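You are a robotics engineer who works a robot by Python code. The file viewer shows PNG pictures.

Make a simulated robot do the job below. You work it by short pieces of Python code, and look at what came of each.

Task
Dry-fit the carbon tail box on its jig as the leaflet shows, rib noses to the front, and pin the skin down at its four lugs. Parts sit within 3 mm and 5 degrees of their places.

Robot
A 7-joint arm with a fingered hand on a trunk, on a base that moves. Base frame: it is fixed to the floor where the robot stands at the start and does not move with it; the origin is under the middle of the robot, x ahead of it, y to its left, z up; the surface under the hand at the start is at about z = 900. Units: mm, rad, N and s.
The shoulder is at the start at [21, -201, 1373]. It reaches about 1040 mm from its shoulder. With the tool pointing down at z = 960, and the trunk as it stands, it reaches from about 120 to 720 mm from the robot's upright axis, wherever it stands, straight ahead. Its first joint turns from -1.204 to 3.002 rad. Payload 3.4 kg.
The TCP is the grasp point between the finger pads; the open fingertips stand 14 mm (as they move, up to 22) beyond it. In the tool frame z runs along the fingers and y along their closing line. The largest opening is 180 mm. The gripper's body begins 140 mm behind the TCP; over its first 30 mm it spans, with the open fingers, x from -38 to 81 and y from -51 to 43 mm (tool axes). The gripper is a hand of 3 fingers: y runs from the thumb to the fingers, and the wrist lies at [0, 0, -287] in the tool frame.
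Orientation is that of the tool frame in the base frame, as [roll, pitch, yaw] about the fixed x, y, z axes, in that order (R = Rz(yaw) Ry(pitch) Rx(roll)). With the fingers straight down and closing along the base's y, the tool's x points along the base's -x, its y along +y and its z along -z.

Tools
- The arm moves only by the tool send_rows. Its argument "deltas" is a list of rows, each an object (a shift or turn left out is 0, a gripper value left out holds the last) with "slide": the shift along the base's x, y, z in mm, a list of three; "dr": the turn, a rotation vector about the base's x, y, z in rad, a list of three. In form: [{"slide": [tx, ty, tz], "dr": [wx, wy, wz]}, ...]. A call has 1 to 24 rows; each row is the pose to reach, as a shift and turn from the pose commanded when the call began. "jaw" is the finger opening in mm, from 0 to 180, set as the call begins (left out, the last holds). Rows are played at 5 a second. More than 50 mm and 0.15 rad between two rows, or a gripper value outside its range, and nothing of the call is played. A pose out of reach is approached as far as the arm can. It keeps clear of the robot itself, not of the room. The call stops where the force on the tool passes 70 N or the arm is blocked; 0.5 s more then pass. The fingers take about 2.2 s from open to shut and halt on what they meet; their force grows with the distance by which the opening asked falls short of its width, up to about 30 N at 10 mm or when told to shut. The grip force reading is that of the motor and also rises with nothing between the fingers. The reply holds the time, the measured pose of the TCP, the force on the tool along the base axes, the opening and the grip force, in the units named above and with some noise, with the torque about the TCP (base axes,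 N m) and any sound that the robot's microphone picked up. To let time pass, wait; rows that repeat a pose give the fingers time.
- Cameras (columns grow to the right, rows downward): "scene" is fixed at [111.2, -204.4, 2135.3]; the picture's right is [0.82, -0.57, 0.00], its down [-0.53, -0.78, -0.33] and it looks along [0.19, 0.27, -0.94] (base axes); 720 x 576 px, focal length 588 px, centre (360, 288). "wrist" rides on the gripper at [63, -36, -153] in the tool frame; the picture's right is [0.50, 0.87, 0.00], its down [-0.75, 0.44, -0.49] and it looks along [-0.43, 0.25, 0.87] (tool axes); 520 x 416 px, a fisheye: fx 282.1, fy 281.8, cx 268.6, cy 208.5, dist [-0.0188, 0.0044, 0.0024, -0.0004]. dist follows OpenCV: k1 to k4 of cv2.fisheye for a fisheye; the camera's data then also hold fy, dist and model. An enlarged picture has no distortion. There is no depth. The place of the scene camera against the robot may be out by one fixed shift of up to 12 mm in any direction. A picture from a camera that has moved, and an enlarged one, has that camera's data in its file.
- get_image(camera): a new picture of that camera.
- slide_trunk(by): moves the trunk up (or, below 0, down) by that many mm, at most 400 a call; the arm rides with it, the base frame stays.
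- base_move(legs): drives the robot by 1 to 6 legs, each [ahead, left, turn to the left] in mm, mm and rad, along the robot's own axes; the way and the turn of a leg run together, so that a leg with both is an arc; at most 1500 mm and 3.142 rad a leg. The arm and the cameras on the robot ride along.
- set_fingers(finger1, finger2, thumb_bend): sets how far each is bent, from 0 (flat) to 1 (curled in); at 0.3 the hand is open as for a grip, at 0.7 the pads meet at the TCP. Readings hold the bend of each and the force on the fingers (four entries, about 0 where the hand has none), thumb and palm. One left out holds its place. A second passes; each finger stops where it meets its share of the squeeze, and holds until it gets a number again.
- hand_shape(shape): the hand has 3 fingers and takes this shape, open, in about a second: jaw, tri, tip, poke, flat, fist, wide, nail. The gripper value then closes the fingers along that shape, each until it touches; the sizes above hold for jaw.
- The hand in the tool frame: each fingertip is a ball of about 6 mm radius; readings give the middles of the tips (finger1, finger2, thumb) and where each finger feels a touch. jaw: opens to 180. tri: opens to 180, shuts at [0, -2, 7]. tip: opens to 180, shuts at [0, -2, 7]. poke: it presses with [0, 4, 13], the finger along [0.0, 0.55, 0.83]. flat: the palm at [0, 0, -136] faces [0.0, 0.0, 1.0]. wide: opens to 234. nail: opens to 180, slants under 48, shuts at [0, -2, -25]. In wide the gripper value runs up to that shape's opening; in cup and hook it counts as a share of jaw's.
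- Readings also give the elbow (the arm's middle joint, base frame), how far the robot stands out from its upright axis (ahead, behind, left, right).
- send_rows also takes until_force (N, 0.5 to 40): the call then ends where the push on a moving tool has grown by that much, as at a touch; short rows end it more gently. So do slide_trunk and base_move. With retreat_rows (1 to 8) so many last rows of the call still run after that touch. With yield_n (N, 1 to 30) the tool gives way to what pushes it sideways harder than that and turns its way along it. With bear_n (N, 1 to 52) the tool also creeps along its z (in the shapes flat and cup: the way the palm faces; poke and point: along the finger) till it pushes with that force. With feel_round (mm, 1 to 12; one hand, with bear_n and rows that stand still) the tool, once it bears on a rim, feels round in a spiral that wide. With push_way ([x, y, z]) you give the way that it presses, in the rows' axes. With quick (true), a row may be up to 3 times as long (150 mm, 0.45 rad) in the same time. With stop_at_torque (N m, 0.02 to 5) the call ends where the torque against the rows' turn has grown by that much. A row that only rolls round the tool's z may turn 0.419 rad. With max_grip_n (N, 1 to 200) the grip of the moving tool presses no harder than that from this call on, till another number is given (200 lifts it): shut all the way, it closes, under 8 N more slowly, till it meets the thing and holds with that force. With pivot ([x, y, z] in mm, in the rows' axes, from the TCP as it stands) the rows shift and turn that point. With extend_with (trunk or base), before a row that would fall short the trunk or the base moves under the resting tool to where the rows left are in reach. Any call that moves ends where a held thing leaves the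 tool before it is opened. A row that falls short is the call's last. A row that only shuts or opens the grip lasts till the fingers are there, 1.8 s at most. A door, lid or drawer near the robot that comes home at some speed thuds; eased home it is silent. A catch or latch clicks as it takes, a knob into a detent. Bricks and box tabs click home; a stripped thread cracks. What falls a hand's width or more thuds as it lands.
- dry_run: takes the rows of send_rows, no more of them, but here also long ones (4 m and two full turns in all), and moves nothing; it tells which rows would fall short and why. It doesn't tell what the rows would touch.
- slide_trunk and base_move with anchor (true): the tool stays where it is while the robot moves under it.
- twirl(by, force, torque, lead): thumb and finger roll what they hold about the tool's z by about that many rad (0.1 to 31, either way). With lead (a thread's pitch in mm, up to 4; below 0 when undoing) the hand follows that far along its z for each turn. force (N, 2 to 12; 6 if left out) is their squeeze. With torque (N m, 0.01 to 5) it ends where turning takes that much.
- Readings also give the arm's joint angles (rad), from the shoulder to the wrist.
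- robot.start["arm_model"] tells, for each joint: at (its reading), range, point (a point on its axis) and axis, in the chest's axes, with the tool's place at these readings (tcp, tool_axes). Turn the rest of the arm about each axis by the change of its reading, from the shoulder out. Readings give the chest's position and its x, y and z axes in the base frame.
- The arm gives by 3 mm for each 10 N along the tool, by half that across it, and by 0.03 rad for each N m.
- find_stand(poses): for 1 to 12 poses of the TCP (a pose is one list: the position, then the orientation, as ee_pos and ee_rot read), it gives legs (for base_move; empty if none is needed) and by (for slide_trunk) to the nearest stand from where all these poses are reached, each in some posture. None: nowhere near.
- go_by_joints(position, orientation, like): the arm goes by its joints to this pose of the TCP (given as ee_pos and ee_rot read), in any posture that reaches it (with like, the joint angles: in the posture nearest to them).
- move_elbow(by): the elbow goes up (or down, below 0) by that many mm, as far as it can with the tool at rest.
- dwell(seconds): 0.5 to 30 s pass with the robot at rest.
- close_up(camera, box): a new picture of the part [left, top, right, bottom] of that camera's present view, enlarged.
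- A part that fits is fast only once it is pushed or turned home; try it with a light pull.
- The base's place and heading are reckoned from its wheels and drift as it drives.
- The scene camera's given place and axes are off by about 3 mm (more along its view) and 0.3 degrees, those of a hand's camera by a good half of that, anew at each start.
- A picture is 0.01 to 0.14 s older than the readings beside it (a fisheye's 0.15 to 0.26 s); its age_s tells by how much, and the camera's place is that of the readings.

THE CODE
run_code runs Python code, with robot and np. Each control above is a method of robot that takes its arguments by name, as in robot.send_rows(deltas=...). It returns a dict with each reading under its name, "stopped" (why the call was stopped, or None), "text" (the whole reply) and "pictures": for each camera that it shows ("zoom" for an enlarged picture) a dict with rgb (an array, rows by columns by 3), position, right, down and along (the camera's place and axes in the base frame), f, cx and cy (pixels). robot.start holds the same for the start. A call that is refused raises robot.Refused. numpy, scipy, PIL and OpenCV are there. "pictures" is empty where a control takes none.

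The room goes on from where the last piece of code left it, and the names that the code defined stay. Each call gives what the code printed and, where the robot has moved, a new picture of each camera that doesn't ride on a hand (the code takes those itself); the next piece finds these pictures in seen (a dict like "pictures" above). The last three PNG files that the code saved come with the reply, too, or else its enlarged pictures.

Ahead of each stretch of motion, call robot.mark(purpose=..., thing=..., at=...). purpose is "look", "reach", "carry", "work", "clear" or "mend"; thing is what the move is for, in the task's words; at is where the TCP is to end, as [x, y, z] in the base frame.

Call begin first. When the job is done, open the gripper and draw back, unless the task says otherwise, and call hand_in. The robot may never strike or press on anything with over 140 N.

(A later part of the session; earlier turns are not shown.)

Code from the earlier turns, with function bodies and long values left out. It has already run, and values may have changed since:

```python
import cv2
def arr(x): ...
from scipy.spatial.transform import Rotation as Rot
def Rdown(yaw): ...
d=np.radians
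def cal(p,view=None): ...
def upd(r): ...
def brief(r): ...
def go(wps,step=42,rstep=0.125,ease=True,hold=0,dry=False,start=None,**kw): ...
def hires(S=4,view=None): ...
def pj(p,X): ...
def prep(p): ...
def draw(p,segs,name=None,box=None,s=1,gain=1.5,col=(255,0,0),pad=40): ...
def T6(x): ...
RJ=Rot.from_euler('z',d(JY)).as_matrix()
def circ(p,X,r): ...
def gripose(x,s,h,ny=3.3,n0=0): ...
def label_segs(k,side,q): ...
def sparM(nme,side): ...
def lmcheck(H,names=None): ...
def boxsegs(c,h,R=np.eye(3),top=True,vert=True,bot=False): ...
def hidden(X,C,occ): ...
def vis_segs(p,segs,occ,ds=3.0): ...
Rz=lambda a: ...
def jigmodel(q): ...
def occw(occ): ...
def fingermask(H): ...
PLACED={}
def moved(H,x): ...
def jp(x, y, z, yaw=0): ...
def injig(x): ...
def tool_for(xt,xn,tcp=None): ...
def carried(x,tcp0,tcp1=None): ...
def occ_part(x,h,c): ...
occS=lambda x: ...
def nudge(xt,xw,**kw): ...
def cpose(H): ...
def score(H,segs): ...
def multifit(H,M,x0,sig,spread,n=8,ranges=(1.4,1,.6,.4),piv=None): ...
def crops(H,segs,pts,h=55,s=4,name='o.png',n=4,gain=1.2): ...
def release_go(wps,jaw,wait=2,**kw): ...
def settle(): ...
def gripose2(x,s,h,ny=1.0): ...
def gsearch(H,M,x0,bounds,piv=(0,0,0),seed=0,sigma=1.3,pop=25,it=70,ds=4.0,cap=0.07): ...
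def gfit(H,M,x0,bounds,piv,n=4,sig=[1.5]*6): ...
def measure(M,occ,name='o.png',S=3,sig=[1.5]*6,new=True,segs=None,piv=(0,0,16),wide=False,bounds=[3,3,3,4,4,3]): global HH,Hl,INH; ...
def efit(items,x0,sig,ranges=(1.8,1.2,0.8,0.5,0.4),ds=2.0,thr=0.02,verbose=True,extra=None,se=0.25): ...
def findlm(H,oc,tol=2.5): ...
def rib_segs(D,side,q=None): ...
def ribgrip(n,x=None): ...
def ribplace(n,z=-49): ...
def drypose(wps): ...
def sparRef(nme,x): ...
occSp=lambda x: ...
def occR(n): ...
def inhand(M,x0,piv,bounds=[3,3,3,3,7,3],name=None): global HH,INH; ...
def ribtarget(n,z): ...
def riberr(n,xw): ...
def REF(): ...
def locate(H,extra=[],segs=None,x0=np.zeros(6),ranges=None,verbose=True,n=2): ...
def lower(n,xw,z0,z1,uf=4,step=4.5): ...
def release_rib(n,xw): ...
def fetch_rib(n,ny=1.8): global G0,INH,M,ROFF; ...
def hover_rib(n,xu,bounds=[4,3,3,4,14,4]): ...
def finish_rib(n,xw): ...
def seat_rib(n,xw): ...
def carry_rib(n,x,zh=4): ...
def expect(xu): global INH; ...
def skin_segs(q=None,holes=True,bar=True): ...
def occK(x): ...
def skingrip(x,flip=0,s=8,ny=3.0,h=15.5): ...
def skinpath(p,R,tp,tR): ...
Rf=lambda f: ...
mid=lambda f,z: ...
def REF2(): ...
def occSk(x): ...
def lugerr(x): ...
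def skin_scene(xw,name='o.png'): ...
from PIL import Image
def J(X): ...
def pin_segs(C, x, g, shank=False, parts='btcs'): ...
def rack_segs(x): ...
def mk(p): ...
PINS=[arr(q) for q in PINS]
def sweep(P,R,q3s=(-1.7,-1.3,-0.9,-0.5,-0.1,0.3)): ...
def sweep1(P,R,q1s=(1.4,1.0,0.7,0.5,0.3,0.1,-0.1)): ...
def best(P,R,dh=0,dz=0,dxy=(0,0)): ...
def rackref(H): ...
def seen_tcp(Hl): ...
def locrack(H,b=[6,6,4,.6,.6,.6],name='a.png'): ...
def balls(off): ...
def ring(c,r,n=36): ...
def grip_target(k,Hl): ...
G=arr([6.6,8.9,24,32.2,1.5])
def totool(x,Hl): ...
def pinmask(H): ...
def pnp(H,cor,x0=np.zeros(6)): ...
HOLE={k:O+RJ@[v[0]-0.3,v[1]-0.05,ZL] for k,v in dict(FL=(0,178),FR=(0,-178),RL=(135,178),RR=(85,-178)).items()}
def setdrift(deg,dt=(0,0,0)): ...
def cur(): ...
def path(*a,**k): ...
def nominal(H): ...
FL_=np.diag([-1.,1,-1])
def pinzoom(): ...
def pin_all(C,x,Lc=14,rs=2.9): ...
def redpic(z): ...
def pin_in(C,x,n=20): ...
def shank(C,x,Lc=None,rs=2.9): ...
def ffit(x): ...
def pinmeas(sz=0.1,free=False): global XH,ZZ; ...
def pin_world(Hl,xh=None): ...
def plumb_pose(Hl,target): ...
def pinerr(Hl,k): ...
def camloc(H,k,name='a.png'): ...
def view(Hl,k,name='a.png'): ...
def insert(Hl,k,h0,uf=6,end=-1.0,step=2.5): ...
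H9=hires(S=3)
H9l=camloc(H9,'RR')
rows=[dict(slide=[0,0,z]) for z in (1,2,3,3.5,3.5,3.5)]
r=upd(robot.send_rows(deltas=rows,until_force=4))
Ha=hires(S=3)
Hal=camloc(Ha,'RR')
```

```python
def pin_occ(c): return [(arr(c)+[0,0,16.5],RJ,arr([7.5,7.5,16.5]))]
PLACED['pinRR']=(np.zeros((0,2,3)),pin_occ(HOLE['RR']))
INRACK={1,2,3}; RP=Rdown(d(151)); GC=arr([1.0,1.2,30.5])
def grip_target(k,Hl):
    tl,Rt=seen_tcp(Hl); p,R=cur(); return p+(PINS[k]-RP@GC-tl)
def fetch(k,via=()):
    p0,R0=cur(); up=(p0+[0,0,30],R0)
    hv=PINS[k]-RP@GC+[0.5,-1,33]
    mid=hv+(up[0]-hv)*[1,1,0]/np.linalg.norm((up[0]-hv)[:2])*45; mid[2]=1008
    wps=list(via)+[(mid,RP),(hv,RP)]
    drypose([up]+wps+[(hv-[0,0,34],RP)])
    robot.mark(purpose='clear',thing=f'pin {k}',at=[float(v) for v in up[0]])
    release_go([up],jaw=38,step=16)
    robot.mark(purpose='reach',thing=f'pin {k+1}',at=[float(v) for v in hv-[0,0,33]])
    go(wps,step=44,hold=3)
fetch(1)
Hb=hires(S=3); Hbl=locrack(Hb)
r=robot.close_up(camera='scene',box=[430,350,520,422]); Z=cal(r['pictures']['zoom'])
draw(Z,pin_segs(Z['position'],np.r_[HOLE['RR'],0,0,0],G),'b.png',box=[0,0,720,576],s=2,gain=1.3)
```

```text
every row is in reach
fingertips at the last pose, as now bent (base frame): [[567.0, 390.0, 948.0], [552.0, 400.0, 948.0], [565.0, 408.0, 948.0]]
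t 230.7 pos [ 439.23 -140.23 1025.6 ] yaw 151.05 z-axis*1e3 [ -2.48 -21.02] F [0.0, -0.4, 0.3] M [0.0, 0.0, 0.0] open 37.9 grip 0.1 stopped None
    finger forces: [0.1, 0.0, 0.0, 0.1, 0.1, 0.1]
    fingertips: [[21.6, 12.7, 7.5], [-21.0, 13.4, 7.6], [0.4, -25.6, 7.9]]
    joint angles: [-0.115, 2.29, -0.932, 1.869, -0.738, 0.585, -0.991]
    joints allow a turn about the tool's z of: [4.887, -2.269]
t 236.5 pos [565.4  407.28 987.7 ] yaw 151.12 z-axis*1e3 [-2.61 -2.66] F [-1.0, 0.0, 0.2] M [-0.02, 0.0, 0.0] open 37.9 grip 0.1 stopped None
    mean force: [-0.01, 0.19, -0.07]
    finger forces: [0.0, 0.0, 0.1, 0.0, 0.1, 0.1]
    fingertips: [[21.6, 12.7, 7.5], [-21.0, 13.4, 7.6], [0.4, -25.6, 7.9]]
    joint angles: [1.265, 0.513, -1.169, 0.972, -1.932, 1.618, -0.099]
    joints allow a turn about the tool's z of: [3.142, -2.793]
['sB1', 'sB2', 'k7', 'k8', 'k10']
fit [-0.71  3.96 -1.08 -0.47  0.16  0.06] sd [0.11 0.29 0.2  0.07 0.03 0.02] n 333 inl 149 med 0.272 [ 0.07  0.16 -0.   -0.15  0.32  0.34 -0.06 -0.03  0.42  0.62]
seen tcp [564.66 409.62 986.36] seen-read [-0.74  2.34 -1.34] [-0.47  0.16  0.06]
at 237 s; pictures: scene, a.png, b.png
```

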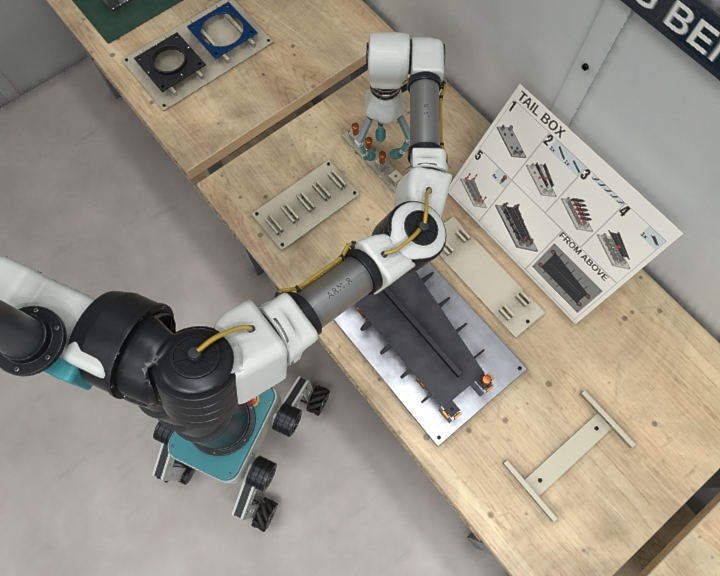

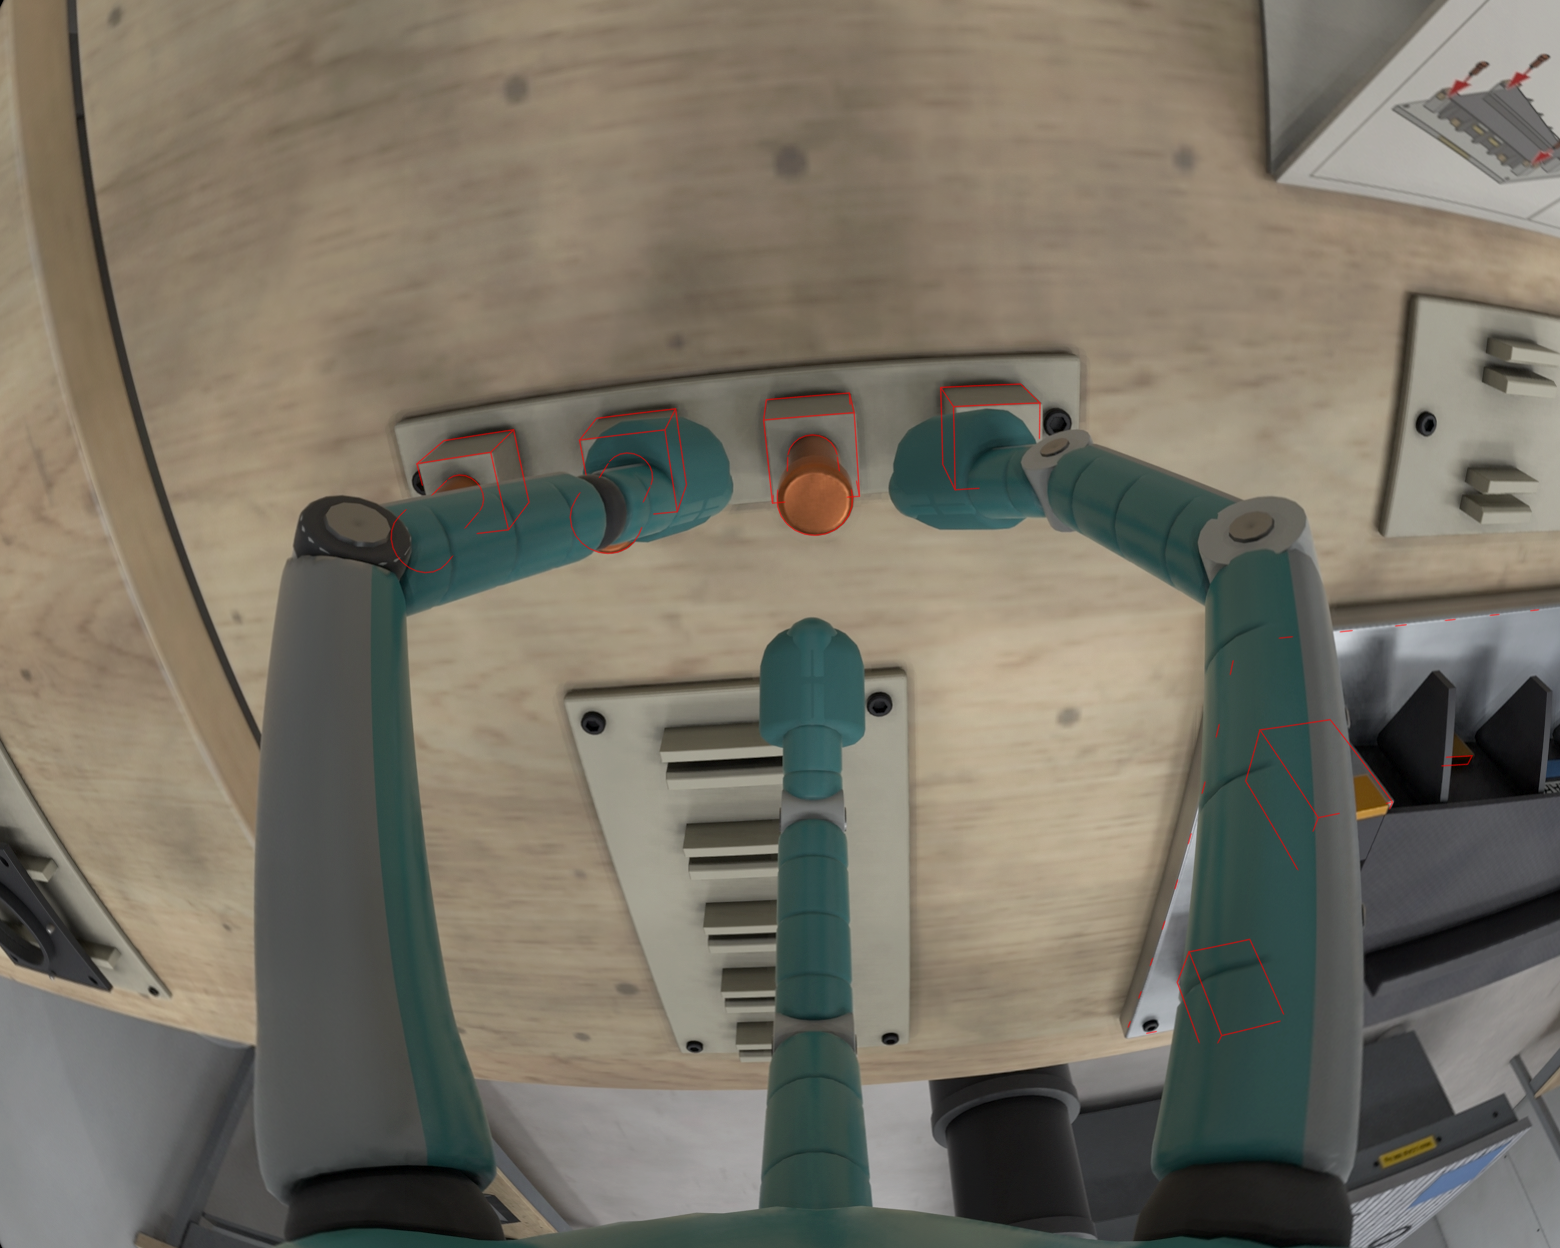

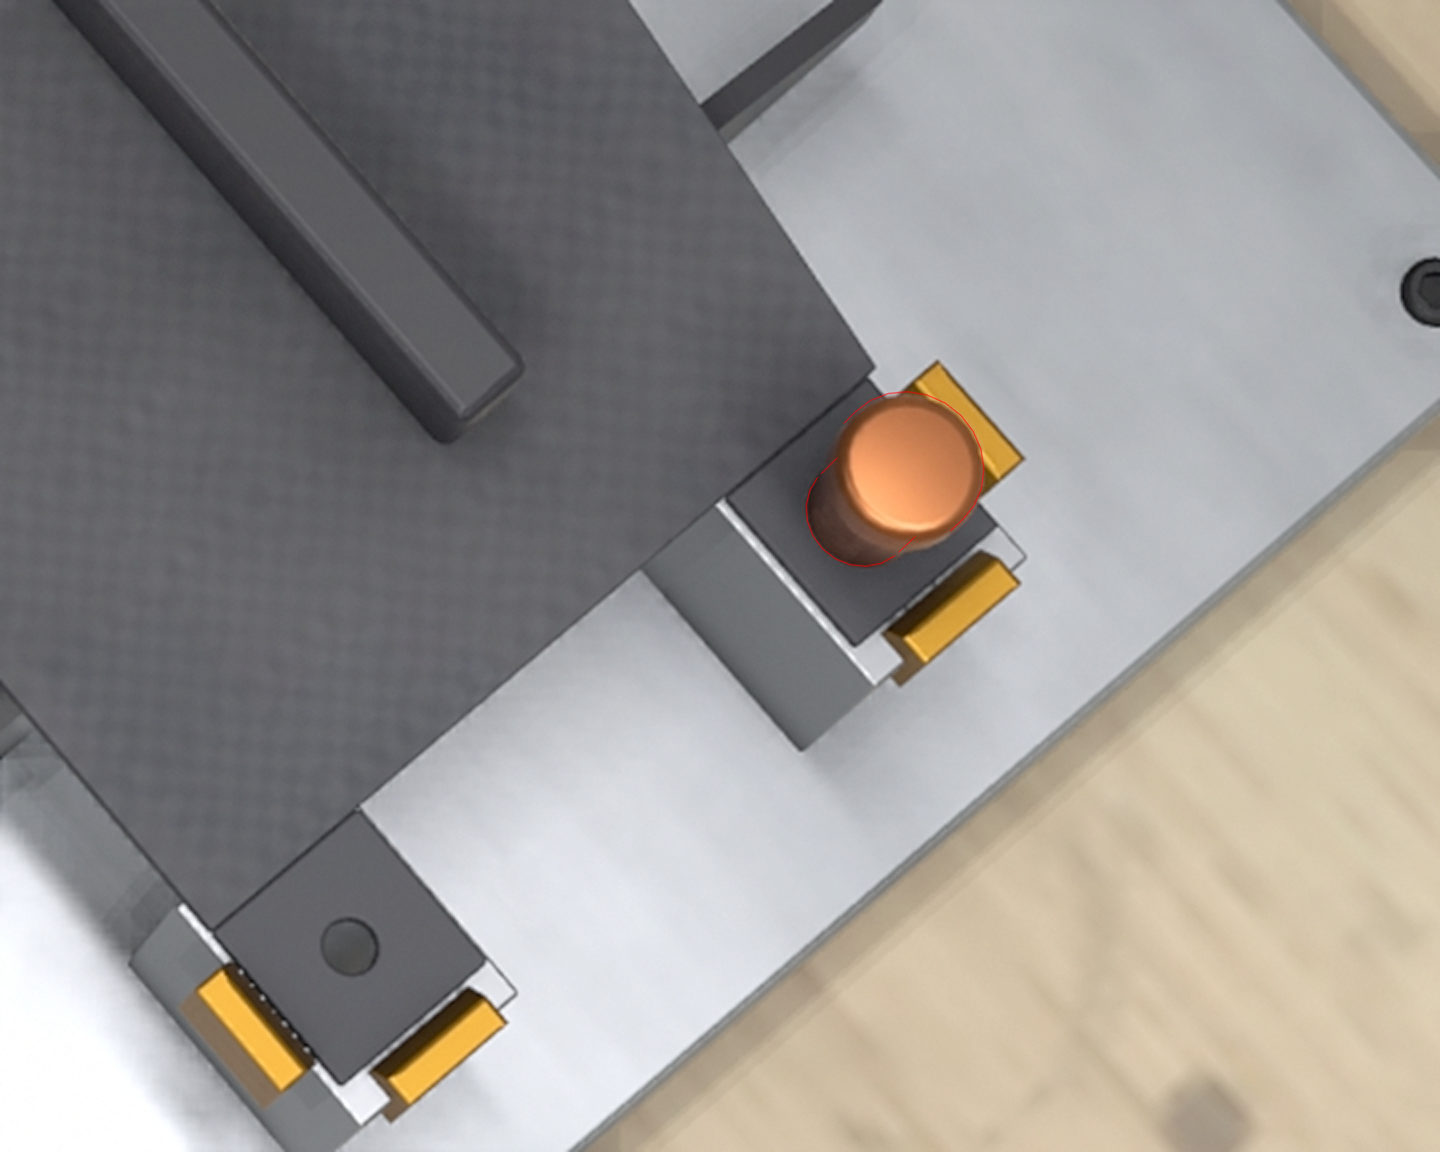

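```python
def pin_at(Hl,k):
    Hq=redpic(Hl); xx=efit([(Hq,lambda x:pin_in(Hq['position'],np.r_[x,PINS[k][2],0,0,0]))],PINS[k][:2],[1.5,1.5],ranges=(1.5,1,.6,.3),ds=1.0,se=0.1,verbose=False)
    print('pin seen - model',xx-PINS[k][:2]); return np.r_[xx,PINS[k][2]]
def descend(k,Hl):
    tl,Rt=seen_tcp(Hl); p0=cur()[0]; pt=p0+(pin_at(Hl,k)-RP@GC-tl); print('delta',pt-p0)
    go([(np.r_[pt[:2],p0[2]-12],RP),(pt,RP)],step=9,hold=2)
    H=hires(S=3); Hl=locrack(H,b=[4,4,3,.6,.6,.6],name=None); tl,Rt=seen_tcp(Hl); e=tl+Rt@GC-pin_at(Hl,k); print('grip centre error',e)
    draw(Hl,rackref(Hl),'a.png',box=[560,330,1060,730],s=2,gain=1.3)
    return Hl,e
Hcl,e=descend(1,Hbl)
if np.abs(e).max()<2:
    r=upd(robot.send_rows(deltas=[{}]*3,jaw=0,max_grip_n=15)); brief(r)
    XH=arr([-1.3,1.5,-29.3,0,0,0]); pinmeas()
    draw(ZZ,pin_in(ZZ['position'],XH),'b.png',box=[60,0,460,520],s=2,gain=1.3)
    r=robot.close_up(camera='scene',box=[352,135,412,183]); Z=cal(r['pictures']['zoom'])
    draw(Z,pin_segs(Z['position'],np.r_[PINS[1],0,0,0],G),'c.png',box=[0,0,720,576],s=1.5,gain=1.3)
```

```text
pin seen - model [ 0.25 -0.19]
delta [  0.73  -1.15 -32.48]
t 238.2 pos [566.8 406.9 953.3] yaw 151.12 z-axis*1e3 [-2.61 -2.66] F [0.1, 0.6, 0.2] M [-0.01, -0.01, -0.02] open 37.9 grip 0.0 stopped None
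    mean force: [0.26, 0.1, 0.17]
    finger forces: [0.0, 0.1, 0.0, 0.0, 0.0, 0.0]
    fingertips: [[21.6, 12.7, 7.5], [-21.0, 13.4, 7.6], [0.4, -25.6, 7.9]]
    joint angles: [1.227, 0.501, -1.18, 0.941, -1.946, 1.564, -0.115]
    joints allow a turn about the tool's z of: [3.142, -2.793]
['sB1', 'sB2', 'k3', 'k5', 'k6', 'k7', 'k8', 'k10']
fit [-1.46  2.74  1.17 -0.38 -0.02  0.03] sd [0.12 0.23 0.18 0.06 0.03 0.02] n 295 inl 103 med 0.38 [ 0.06 -0.02 -0.03 -0.35  0.03  0.19  0.06  0.22 -0.01  0.19  0.19  0.24 -0.11  0.    0.27  0.53]
seen tcp [565.81 408.29 953.97] seen-read [-1.    1.39  0.67] [-0.38 -0.02  0.03]
pin seen - model [-0.16 -0.32]
grip centre error [ 0.76 -0.33  0.11]
t 240.2 pos [566.6 406.9 953.2] yaw 151.12 z-axis*1e3 [-2.61 -2.66] F [0.0, 0.2, -0.8] M [-0.02, -0.01, 0.01] open 10.8 grip 14.9 stopped None
    mean force: [0.08, 0.18, 0.08]
    finger forces: [14.4, 14.5, 0.0, 0.0, 14.7, 0.0]
    fingertips: [[10.1, 6.7, 6.7], [-9.2, 5.5, 6.8], [0.4, -8.6, 6.0]]
    touch: [[6.5, 5.4, 6.3], [-6.4, 3.6, 7.5], [-0.6, -5.9, 5.6]]
    joint angles: [1.227, 0.503, -1.18, 0.941, -1.946, 1.564, -0.115]
    joints allow a turn about the tool's z of: [3.142, -2.793]
fit [ -1.01   1.88 -29.29  -4.21  -0.19   0.  ] sd [0.06 0.08 0.1  0.17 0.12 0.  ] n 75 inl 69 med 0.024
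at 240 s; pictures: scene, a.png, b.png, c.png
```

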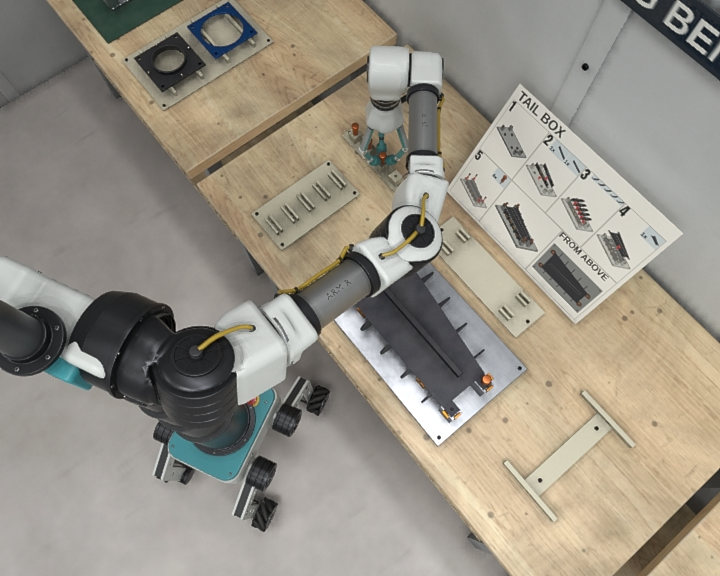

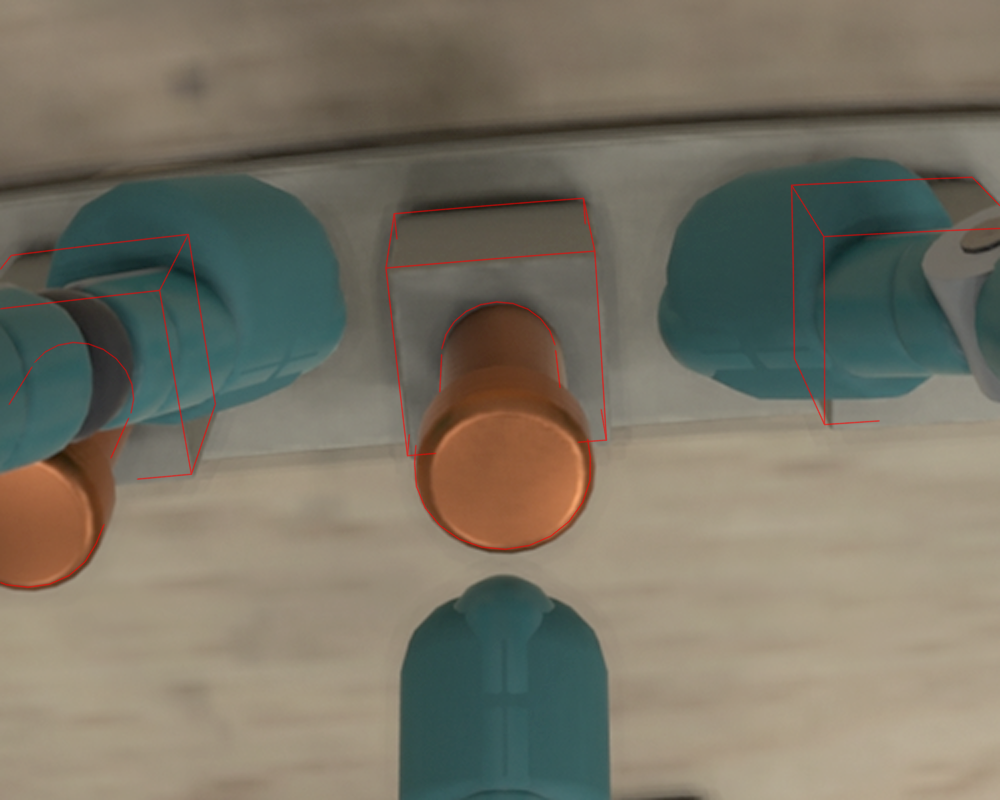

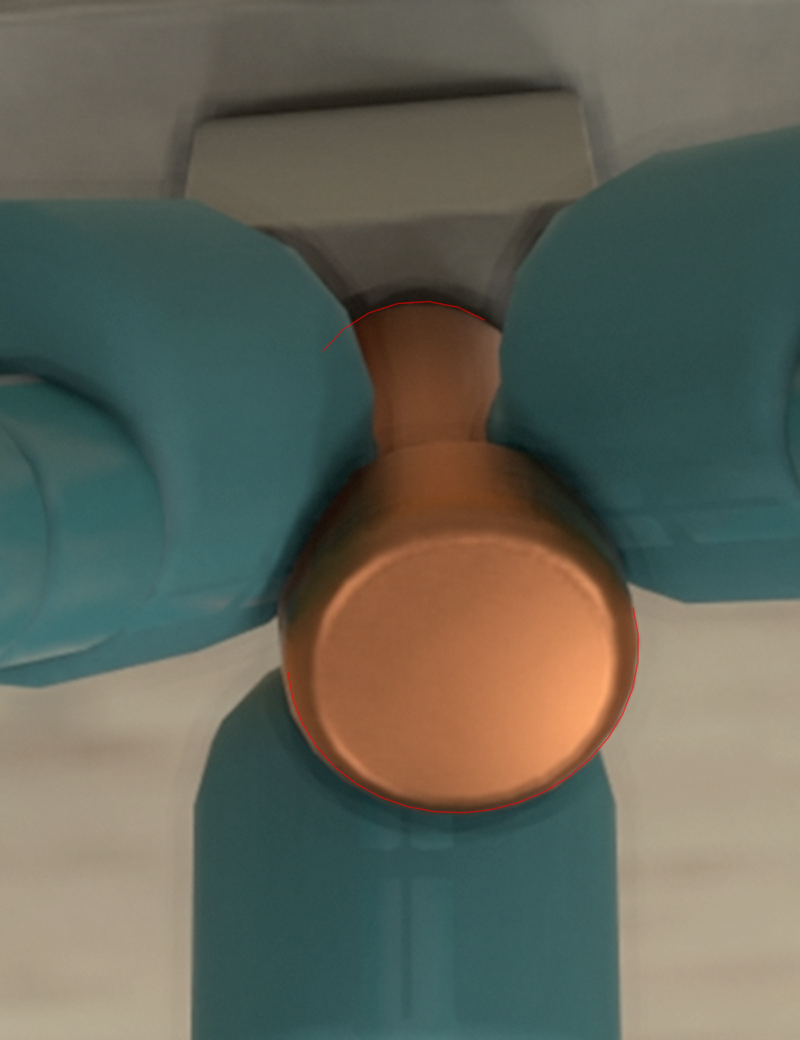

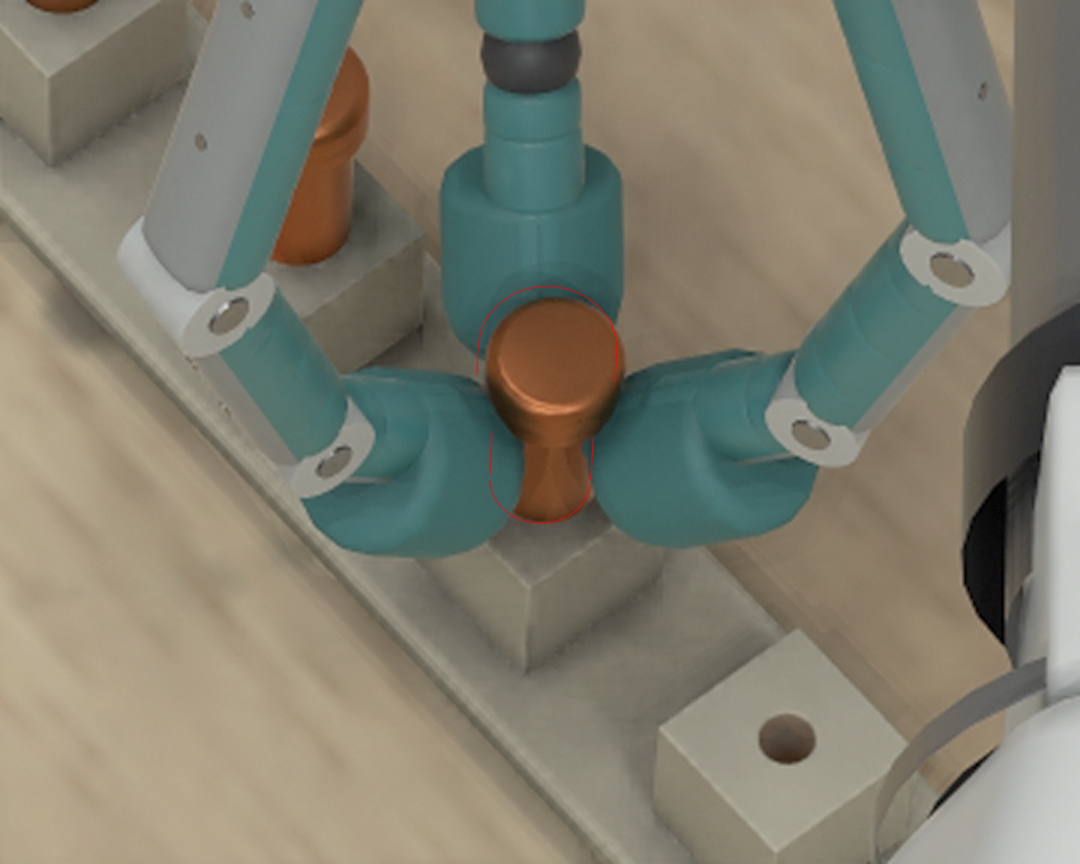

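```python
def hover_pose(k,h,off=(0.4,0.4,0.5),Rb=None):
    Rb=RP if Rb is None else Rb
    p,R=T6(XH); a=Rb@FL_@R[:,2]; ax=np.cross(a,[0,0,1.]); D=Rot.from_rotvec(ax/np.linalg.norm(ax)*np.arcsin(np.linalg.norm(ax))).as_matrix()
    Rt=D@Rb; return HOLE[k]+[0,0,h]-Rt@FL_@p-arr(off),Rt
def carry(n,k,ztop=1046,Rb=None,step=46):
    p0,R0=cur(); w=hover_pose(k,28,Rb=Rb); u=(w[0]-p0)*[1,1,0]; u/=np.linalg.norm(u)
    Rm=lambda s:Rot.from_rotvec(s*Rot.from_matrix(w[1]@R0.T).as_rotvec()).as_matrix()@R0
    wps=[(p0+[0,0,58]+2*u,R0),(np.r_[(p0+60*u)[:2],ztop],Rm(.15)),(np.r_[(w[0]-40*u)[:2],ztop],Rm(.9)),w]
    rows=[dict(slide=[0,0,z]) for z in (4,11,22)]
    rr=path(wps,step=step,start=(p0+[0,0,22],R0))
    rows+=[dict(slide=(arr(r['slide'])+[0,0,22]).tolist(),dr=r['dr']) for r in rr]
    print(len(rows),robot.dry_run(deltas=rows[:24])['text']); return rows,w
XH[2]=-29.7
rows,w=carry(2,'FR')
print(arr([r['slide'] for r in rows])+cur()[0])
drypose([(cur()[0]+[0,0,90],cur()[1]),w,(w[0]-[0,0,36],w[1])])
```

```text
19 every row is in reach
fingertips at the last pose, as now bent (base frame): [[356.0, -166.0, 1016.0], [340.0, -155.0, 1016.0], [354.0, -148.0, 1016.0]]
[[ 566.6   406.9   957.2 ]
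 [ 566.6   406.9   964.2 ]
 [ 566.6   406.9   975.2 ]
 [ 566.38  406.35  995.59]
 [ 560.18  390.71 1030.25]
 [ 544.91  352.14 1045.98]
 [ 528.39  310.41 1046.  ]
 [ 511.86  268.69 1046.  ]
 [ 495.34  226.97 1046.  ]
 [ 478.82  185.23 1046.  ]
 [ 462.29  143.51 1046.  ]
 [ 445.76  101.79 1046.  ]
 [ 429.23   60.05 1046.  ]
 [ 412.71   18.33 1046.  ]
 [ 396.19  -23.4  1046.  ]
 [ 379.66  -65.13 1046.  ]
 [ 363.14 -106.85 1046.  ]
 [ 352.74 -133.11 1032.31]
 [ 348.01 -145.05 1022.74]]
every row is in reach
fingertips at the last pose, as now bent (base frame): [[364.0, -169.0, 980.0], [348.0, -158.0, 980.0], [362.0, -151.0, 980.0]]
at 240 s; pictures: scene
```

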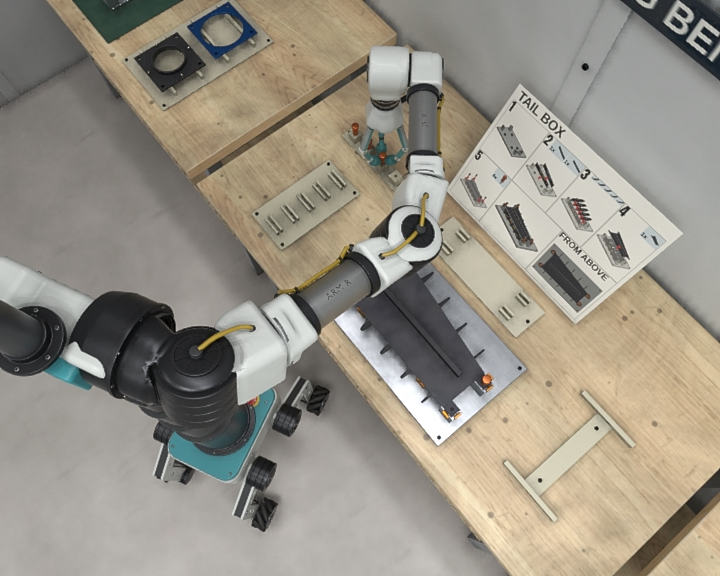

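```python
robot.mark(purpose='carry',thing='pin 2',at=[float(v) for v in w[0]-[0,0,28]])
r=upd(robot.send_rows(deltas=rows+[rows[-1]]*3)); brief(r); INRACK={2,3}
Hd=hires(S=3); pinmeas(); Hdl=camloc(Hd,'FR'); pinerr(Hdl,'FR'); view(Hdl,'FR')
```

```text
t 245.6 pos [ 357.76 -149.97 1023.  ] yaw 150.72 z-axis*1e3 [-34.01 -60.65] F [0.3, -0.1, 0.3] M [-0.01, 0.01, -0.04] open 10.2 grip 15.1 stopped None
    mean force: [0.01, -0.18, -0.18]
    finger forces: [15.2, 13.3, 0.0, 0.0, 13.5, 0.0]
    fingertips: [[10.1, 6.7, 6.7], [-9.2, 5.5, 6.8], [0.4, -8.6, 6.0]]
    touch: [[7.7, 4.9, 6.5], [-5.3, 4.0, 7.0], [0.5, -5.2, 6.2]]
    joint angles: [0.946, 2.077, -1.379, 2.018, -1.499, 1.178, -0.531]
    joints allow a turn about the tool's z of: [3.491, -2.443]
fit [ -1.11   2.09 -29.69  -3.12  -0.15   0.  ] sd [0.06 0.07 0.1  0.15 0.12 0.  ] n 75 inl 75 med 0.021 
[140, 140, 132] ['k1', 'k2', 'k15']
fit [-0.79  0.34  0.81 -0.11 -0.19  0.1 ] sd [0.2  0.17 0.2  0.04 0.05 0.01] n 791 inl 364 med 0.293 [ 0.01 -0.01  0.08 -0.1  -0.02  0.04]
seen-read [ 0.11 -0.37  0.09] [-0.11 -0.19  0.1 ]
body bottom - hole [ 1.47 -2.99 27.87] tip - hole [ 1.33 -3.23  9.87] lean deg [0.45 0.75]
at 246 s; pictures: scene, a.png
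```

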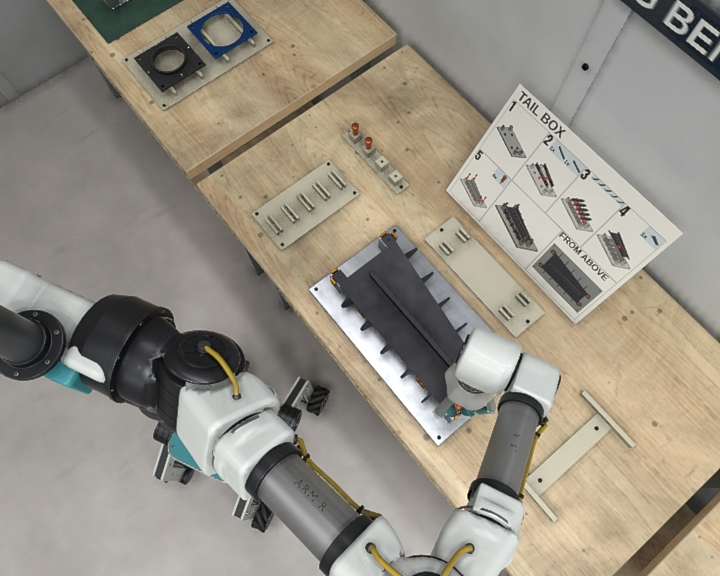

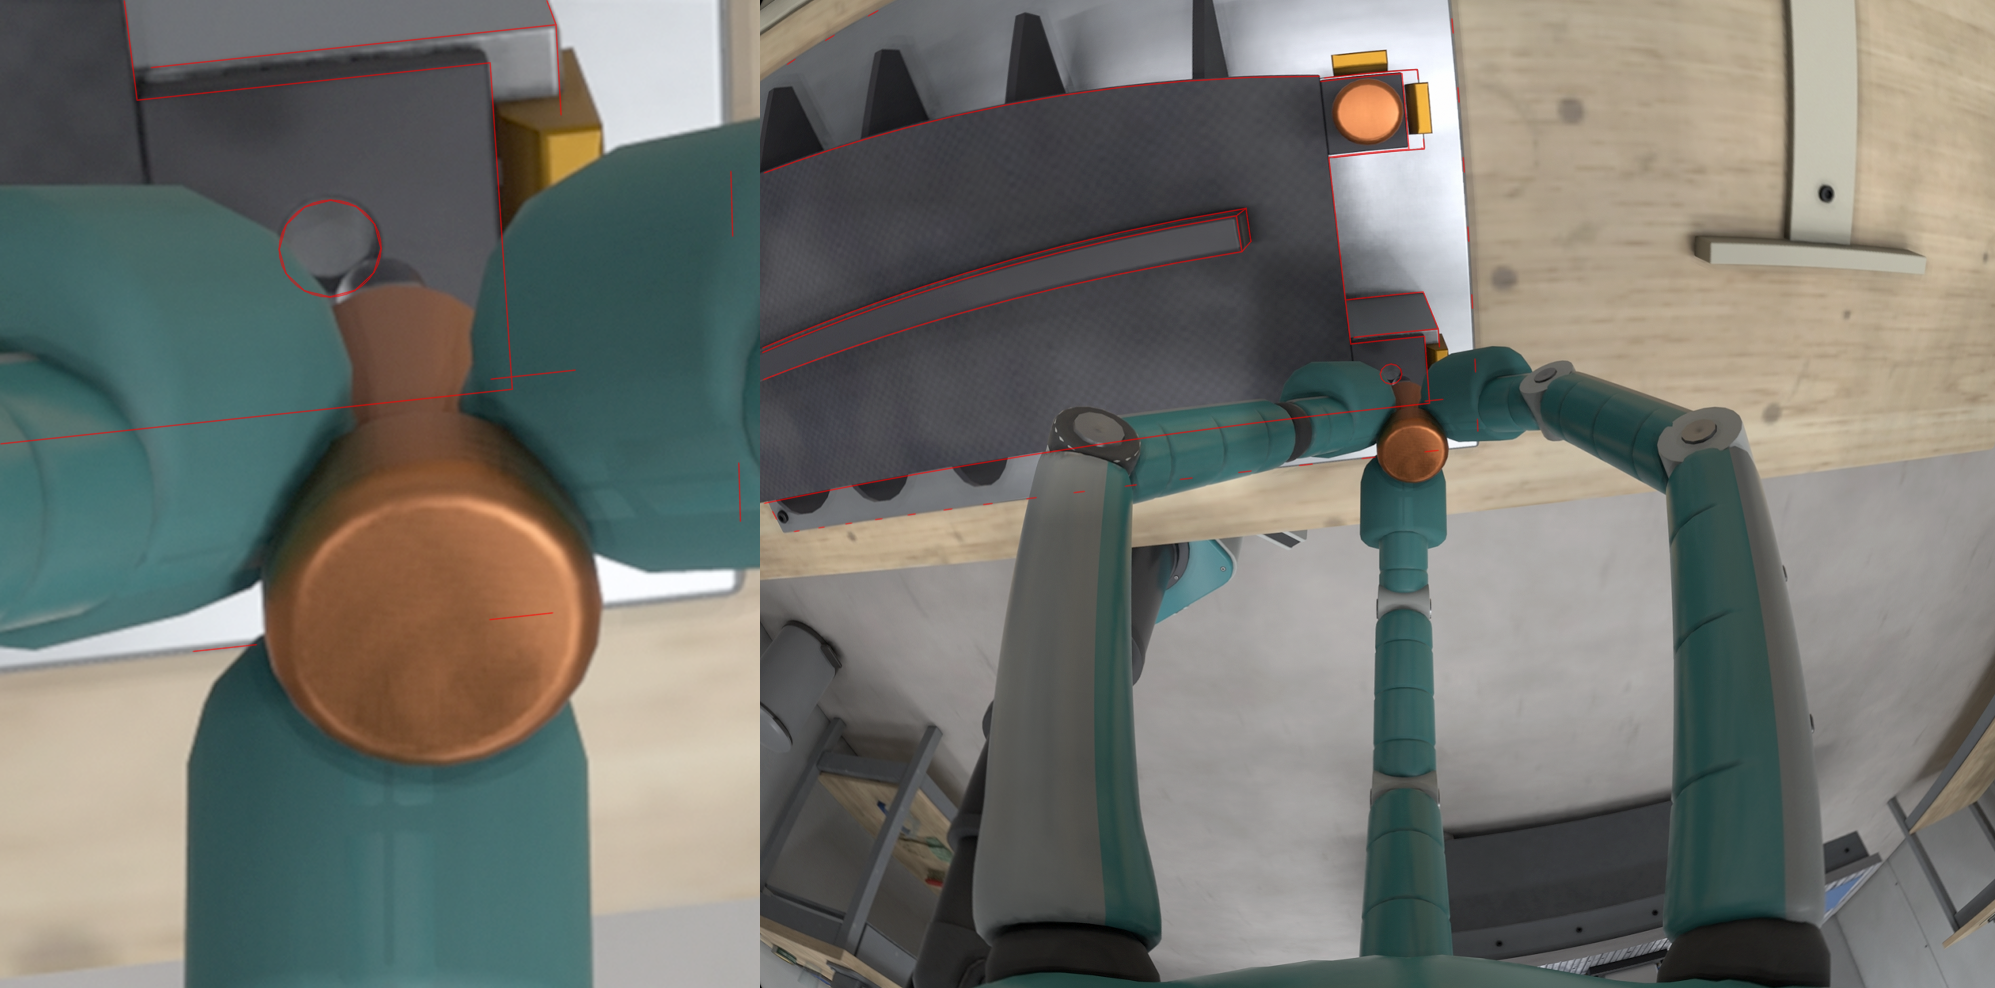

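```python
HOLE['FR']=HOLE['FR']+RJ@[0.2,0,0]
w=plumb_pose(Hdl,HOLE['FR']+[0,0,21]); print(w[0]-cur()[0])
r=go([w],step=3.5,rstep=.02,hold=3)
He=hires(S=3); pinmeas(); Hel=camloc(He,'FR'); pinerr(Hel,'FR'); view(Hel,'FR')
```

```text
[-1.76  2.44 -6.81]
t 246.8 pos [ 355.71 -146.2  1016.9 ] yaw 150.89 z-axis*1e3 [-24.31 -47.77] F [0.3, -0.5, -0.1] M [0.0, 0.05, 0.0] open 10.2 grip 15.0 stopped None
    mean force: [-0.27, 0.23, -0.29]
    finger forces: [15.0, 13.3, 0.0, 0.1, 13.4, 0.1]
    fingertips: [[10.1, 6.7, 6.7], [-9.2, 5.5, 6.8], [0.4, -8.6, 6.0]]
    touch: [[8.3, 5.7, 6.9], [-5.1, 4.3, 7.1], [-0.8, -5.0, 6.0]]
    joint angles: [0.948, 2.08, -1.401, 2.03, -1.503, 1.145, -0.525]
    joints allow a turn about the tool's z of: [3.491, -2.443]
fit [ -1.09   2.11 -29.68  -3.06  -0.18   0.  ] sd [0.06 0.07 0.1  0.16 0.12 0.  ] n 75 inl 75 med 0.02 
[141, 140, 136] ['k1']
fit [ 3.61  1.89 -2.12 -0.51  1.4   0.04] sd [0.2  0.17 0.16 0.04 0.06 0.01] n 755 inl 541 med 0.097 [ 0.08 -0.83]
seen-read [ 0.36  0.2  -0.63] [-0.51  1.4   0.04]
body bottom - hole [-0.6   1.73 21.05] tip - hole [-1.07  1.63  3.06] lean deg [1.5  0.34]
at 247 s; pictures: scene, a.png
```

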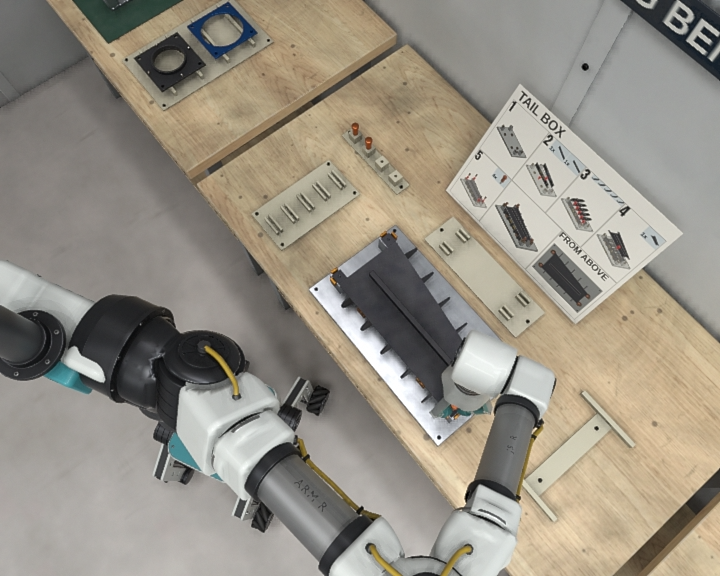

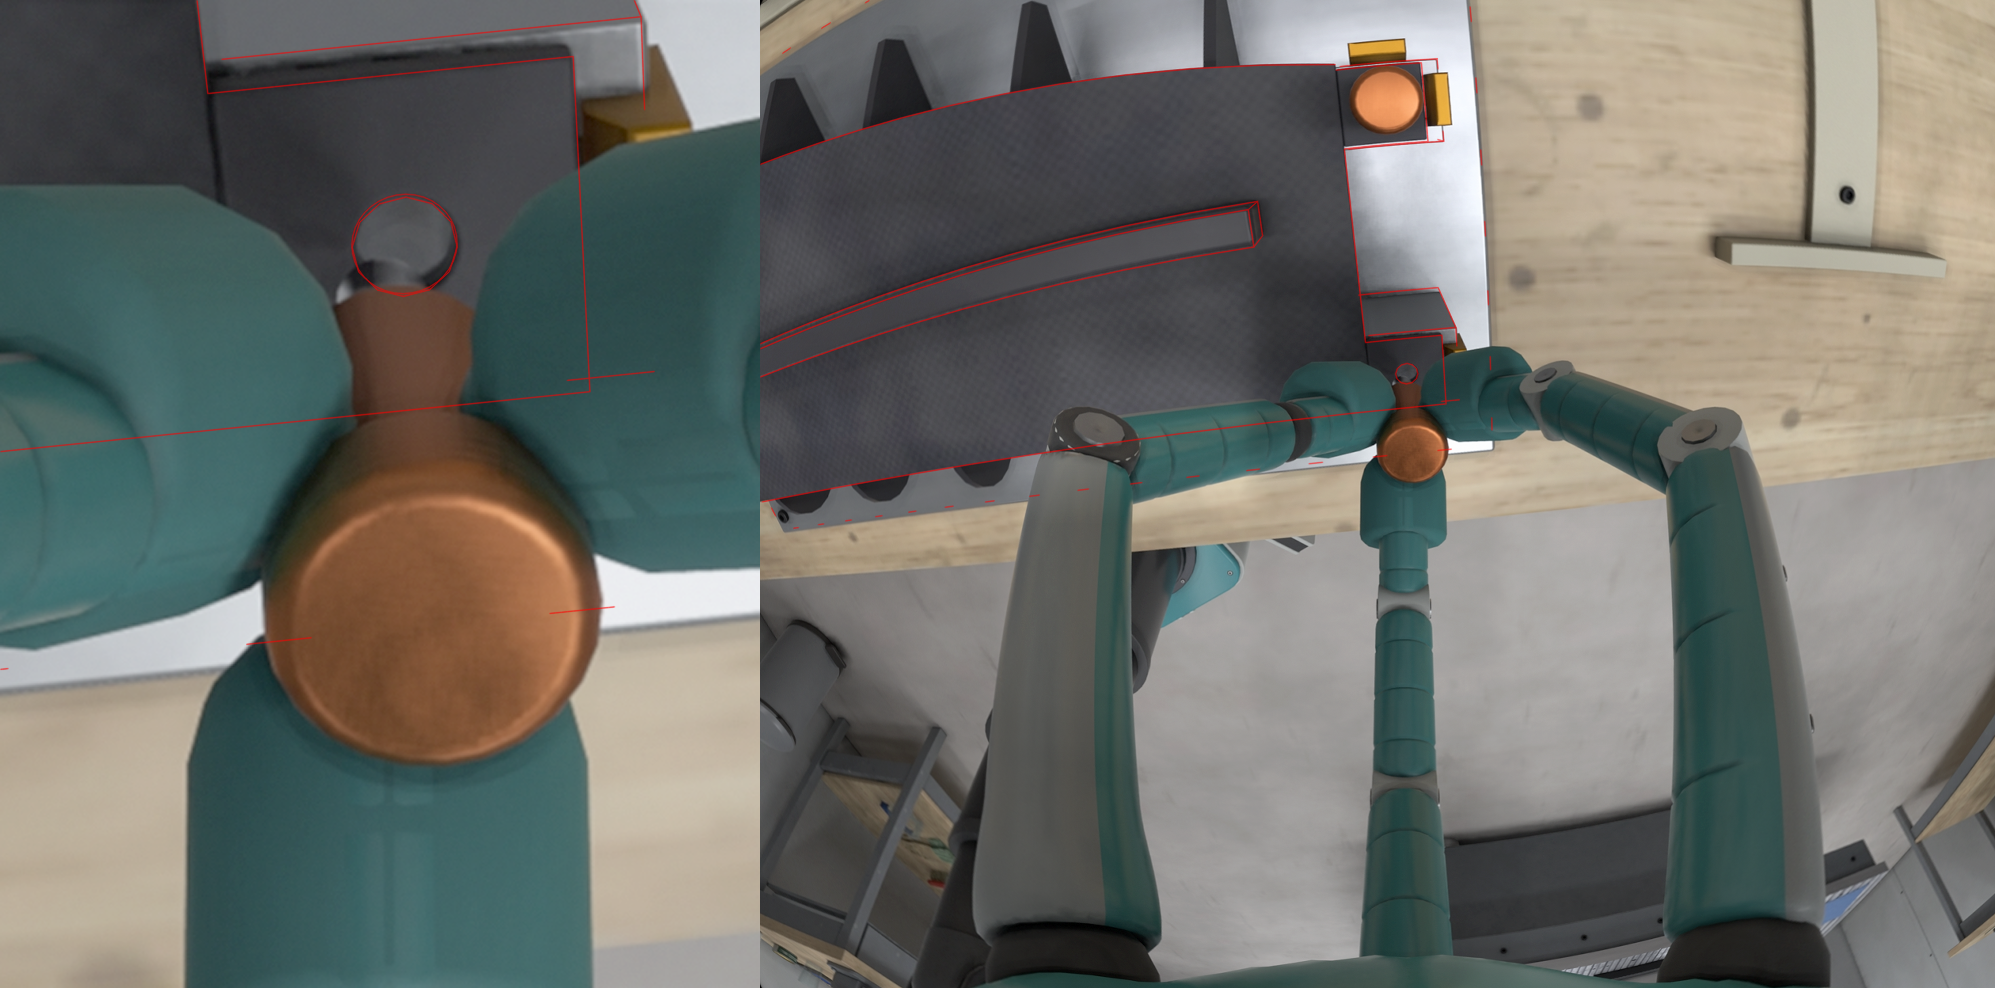

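```python
def lugsegs(k):
    c=HOLE[k]; sq=[(-12,-12),(12,-12),(12,12),(-12,12),(-12,-12)]; P_=arr([c+RJ@[a,b,0] for a,b in sq]); return np.stack([P_[:-1],P_[1:]],1)
def refine(H,Hl,k,rot=(-0.15,-0.25,0.03)):
    Hn=nominal(H); Hn['lg'],Hn['mask']=Hl['lg'],Hl['mask']; Hn=moved(Hn,np.r_[0,0,0,rot])
    # same view of the hole as in the free fit, orientation from the arm
    P_,R_=cpose(Hl); v=R_.T@(HOLE[k]-P_); Hn['position']=HOLE[k]-cpose(Hn)[1]@v
    Sv=Hl['vis']; C=Hn['position']; tf=lambda X,x:(X-C-x[:3])@Rot.from_rotvec(np.radians(x[3:6])).as_matrix()+C
    x=efit([(Hn,lambda x:tf(Sv,x))],np.zeros(6),[1,1,1,.02,.02,.05],ranges=(.7,.5),ds=2,se=0.5)
    q=moved(Hn,x); q['vis']=Sv
    # last: slide onto the hole and lug edges in the close-up
    z=dict(ZZ); P_,R_=cpose(q); z.update(position=P_,right=R_[:,0],down=R_[:,1],along=R_[:,2]); z.pop('lg'); prep(z)
    z['mask']=z['mask']|cv2.dilate((redpic(ZZ)['lg'][...,0]>0.5).astype(np.uint8),np.ones((15,15),np.uint8)).astype(bool)
    S_=ring(HOLE[k],3.5,24); uv=pj(z,S_.mean(1)); S_=S_[uv[:,1]<uv[:,1].mean()+3]
    dxy=efit([(z,lambda x:S_+np.r_[x,0])],np.zeros(2),[.3,.3],ranges=(.5,.3),ds=1,verbose=False,se=0.15); print('hole seen - model',RJ.T@np.r_[dxy,0])
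    tl,Rt=seen_tcp(q); p,R=cur(); print('seen-read',tl-p,np.degrees(Rot.from_matrix(Rt@R.T).as_rotvec()))
    return q
Her=refine(He,Hel,'FR'); pinerr(Her,'FR'); view(Her,'FR')
```

```text
fit [-0.1   0.07 -1.03  0.    0.    0.01] sd [0.08 0.1  0.22 0.02 0.02 0.02] n 783 inl 563 med 0.179 
hole seen - model [0.03 0.03 0.  ]
seen-read [-1.19 -0.06 -1.63] [-0.15 -0.25  0.04]
body bottom - hole [-1.32  1.73 19.99] tip - hole [-1.26  1.69  2.  ] lean deg [-0.18  0.14]
at 247 s; pictures: a.png
```

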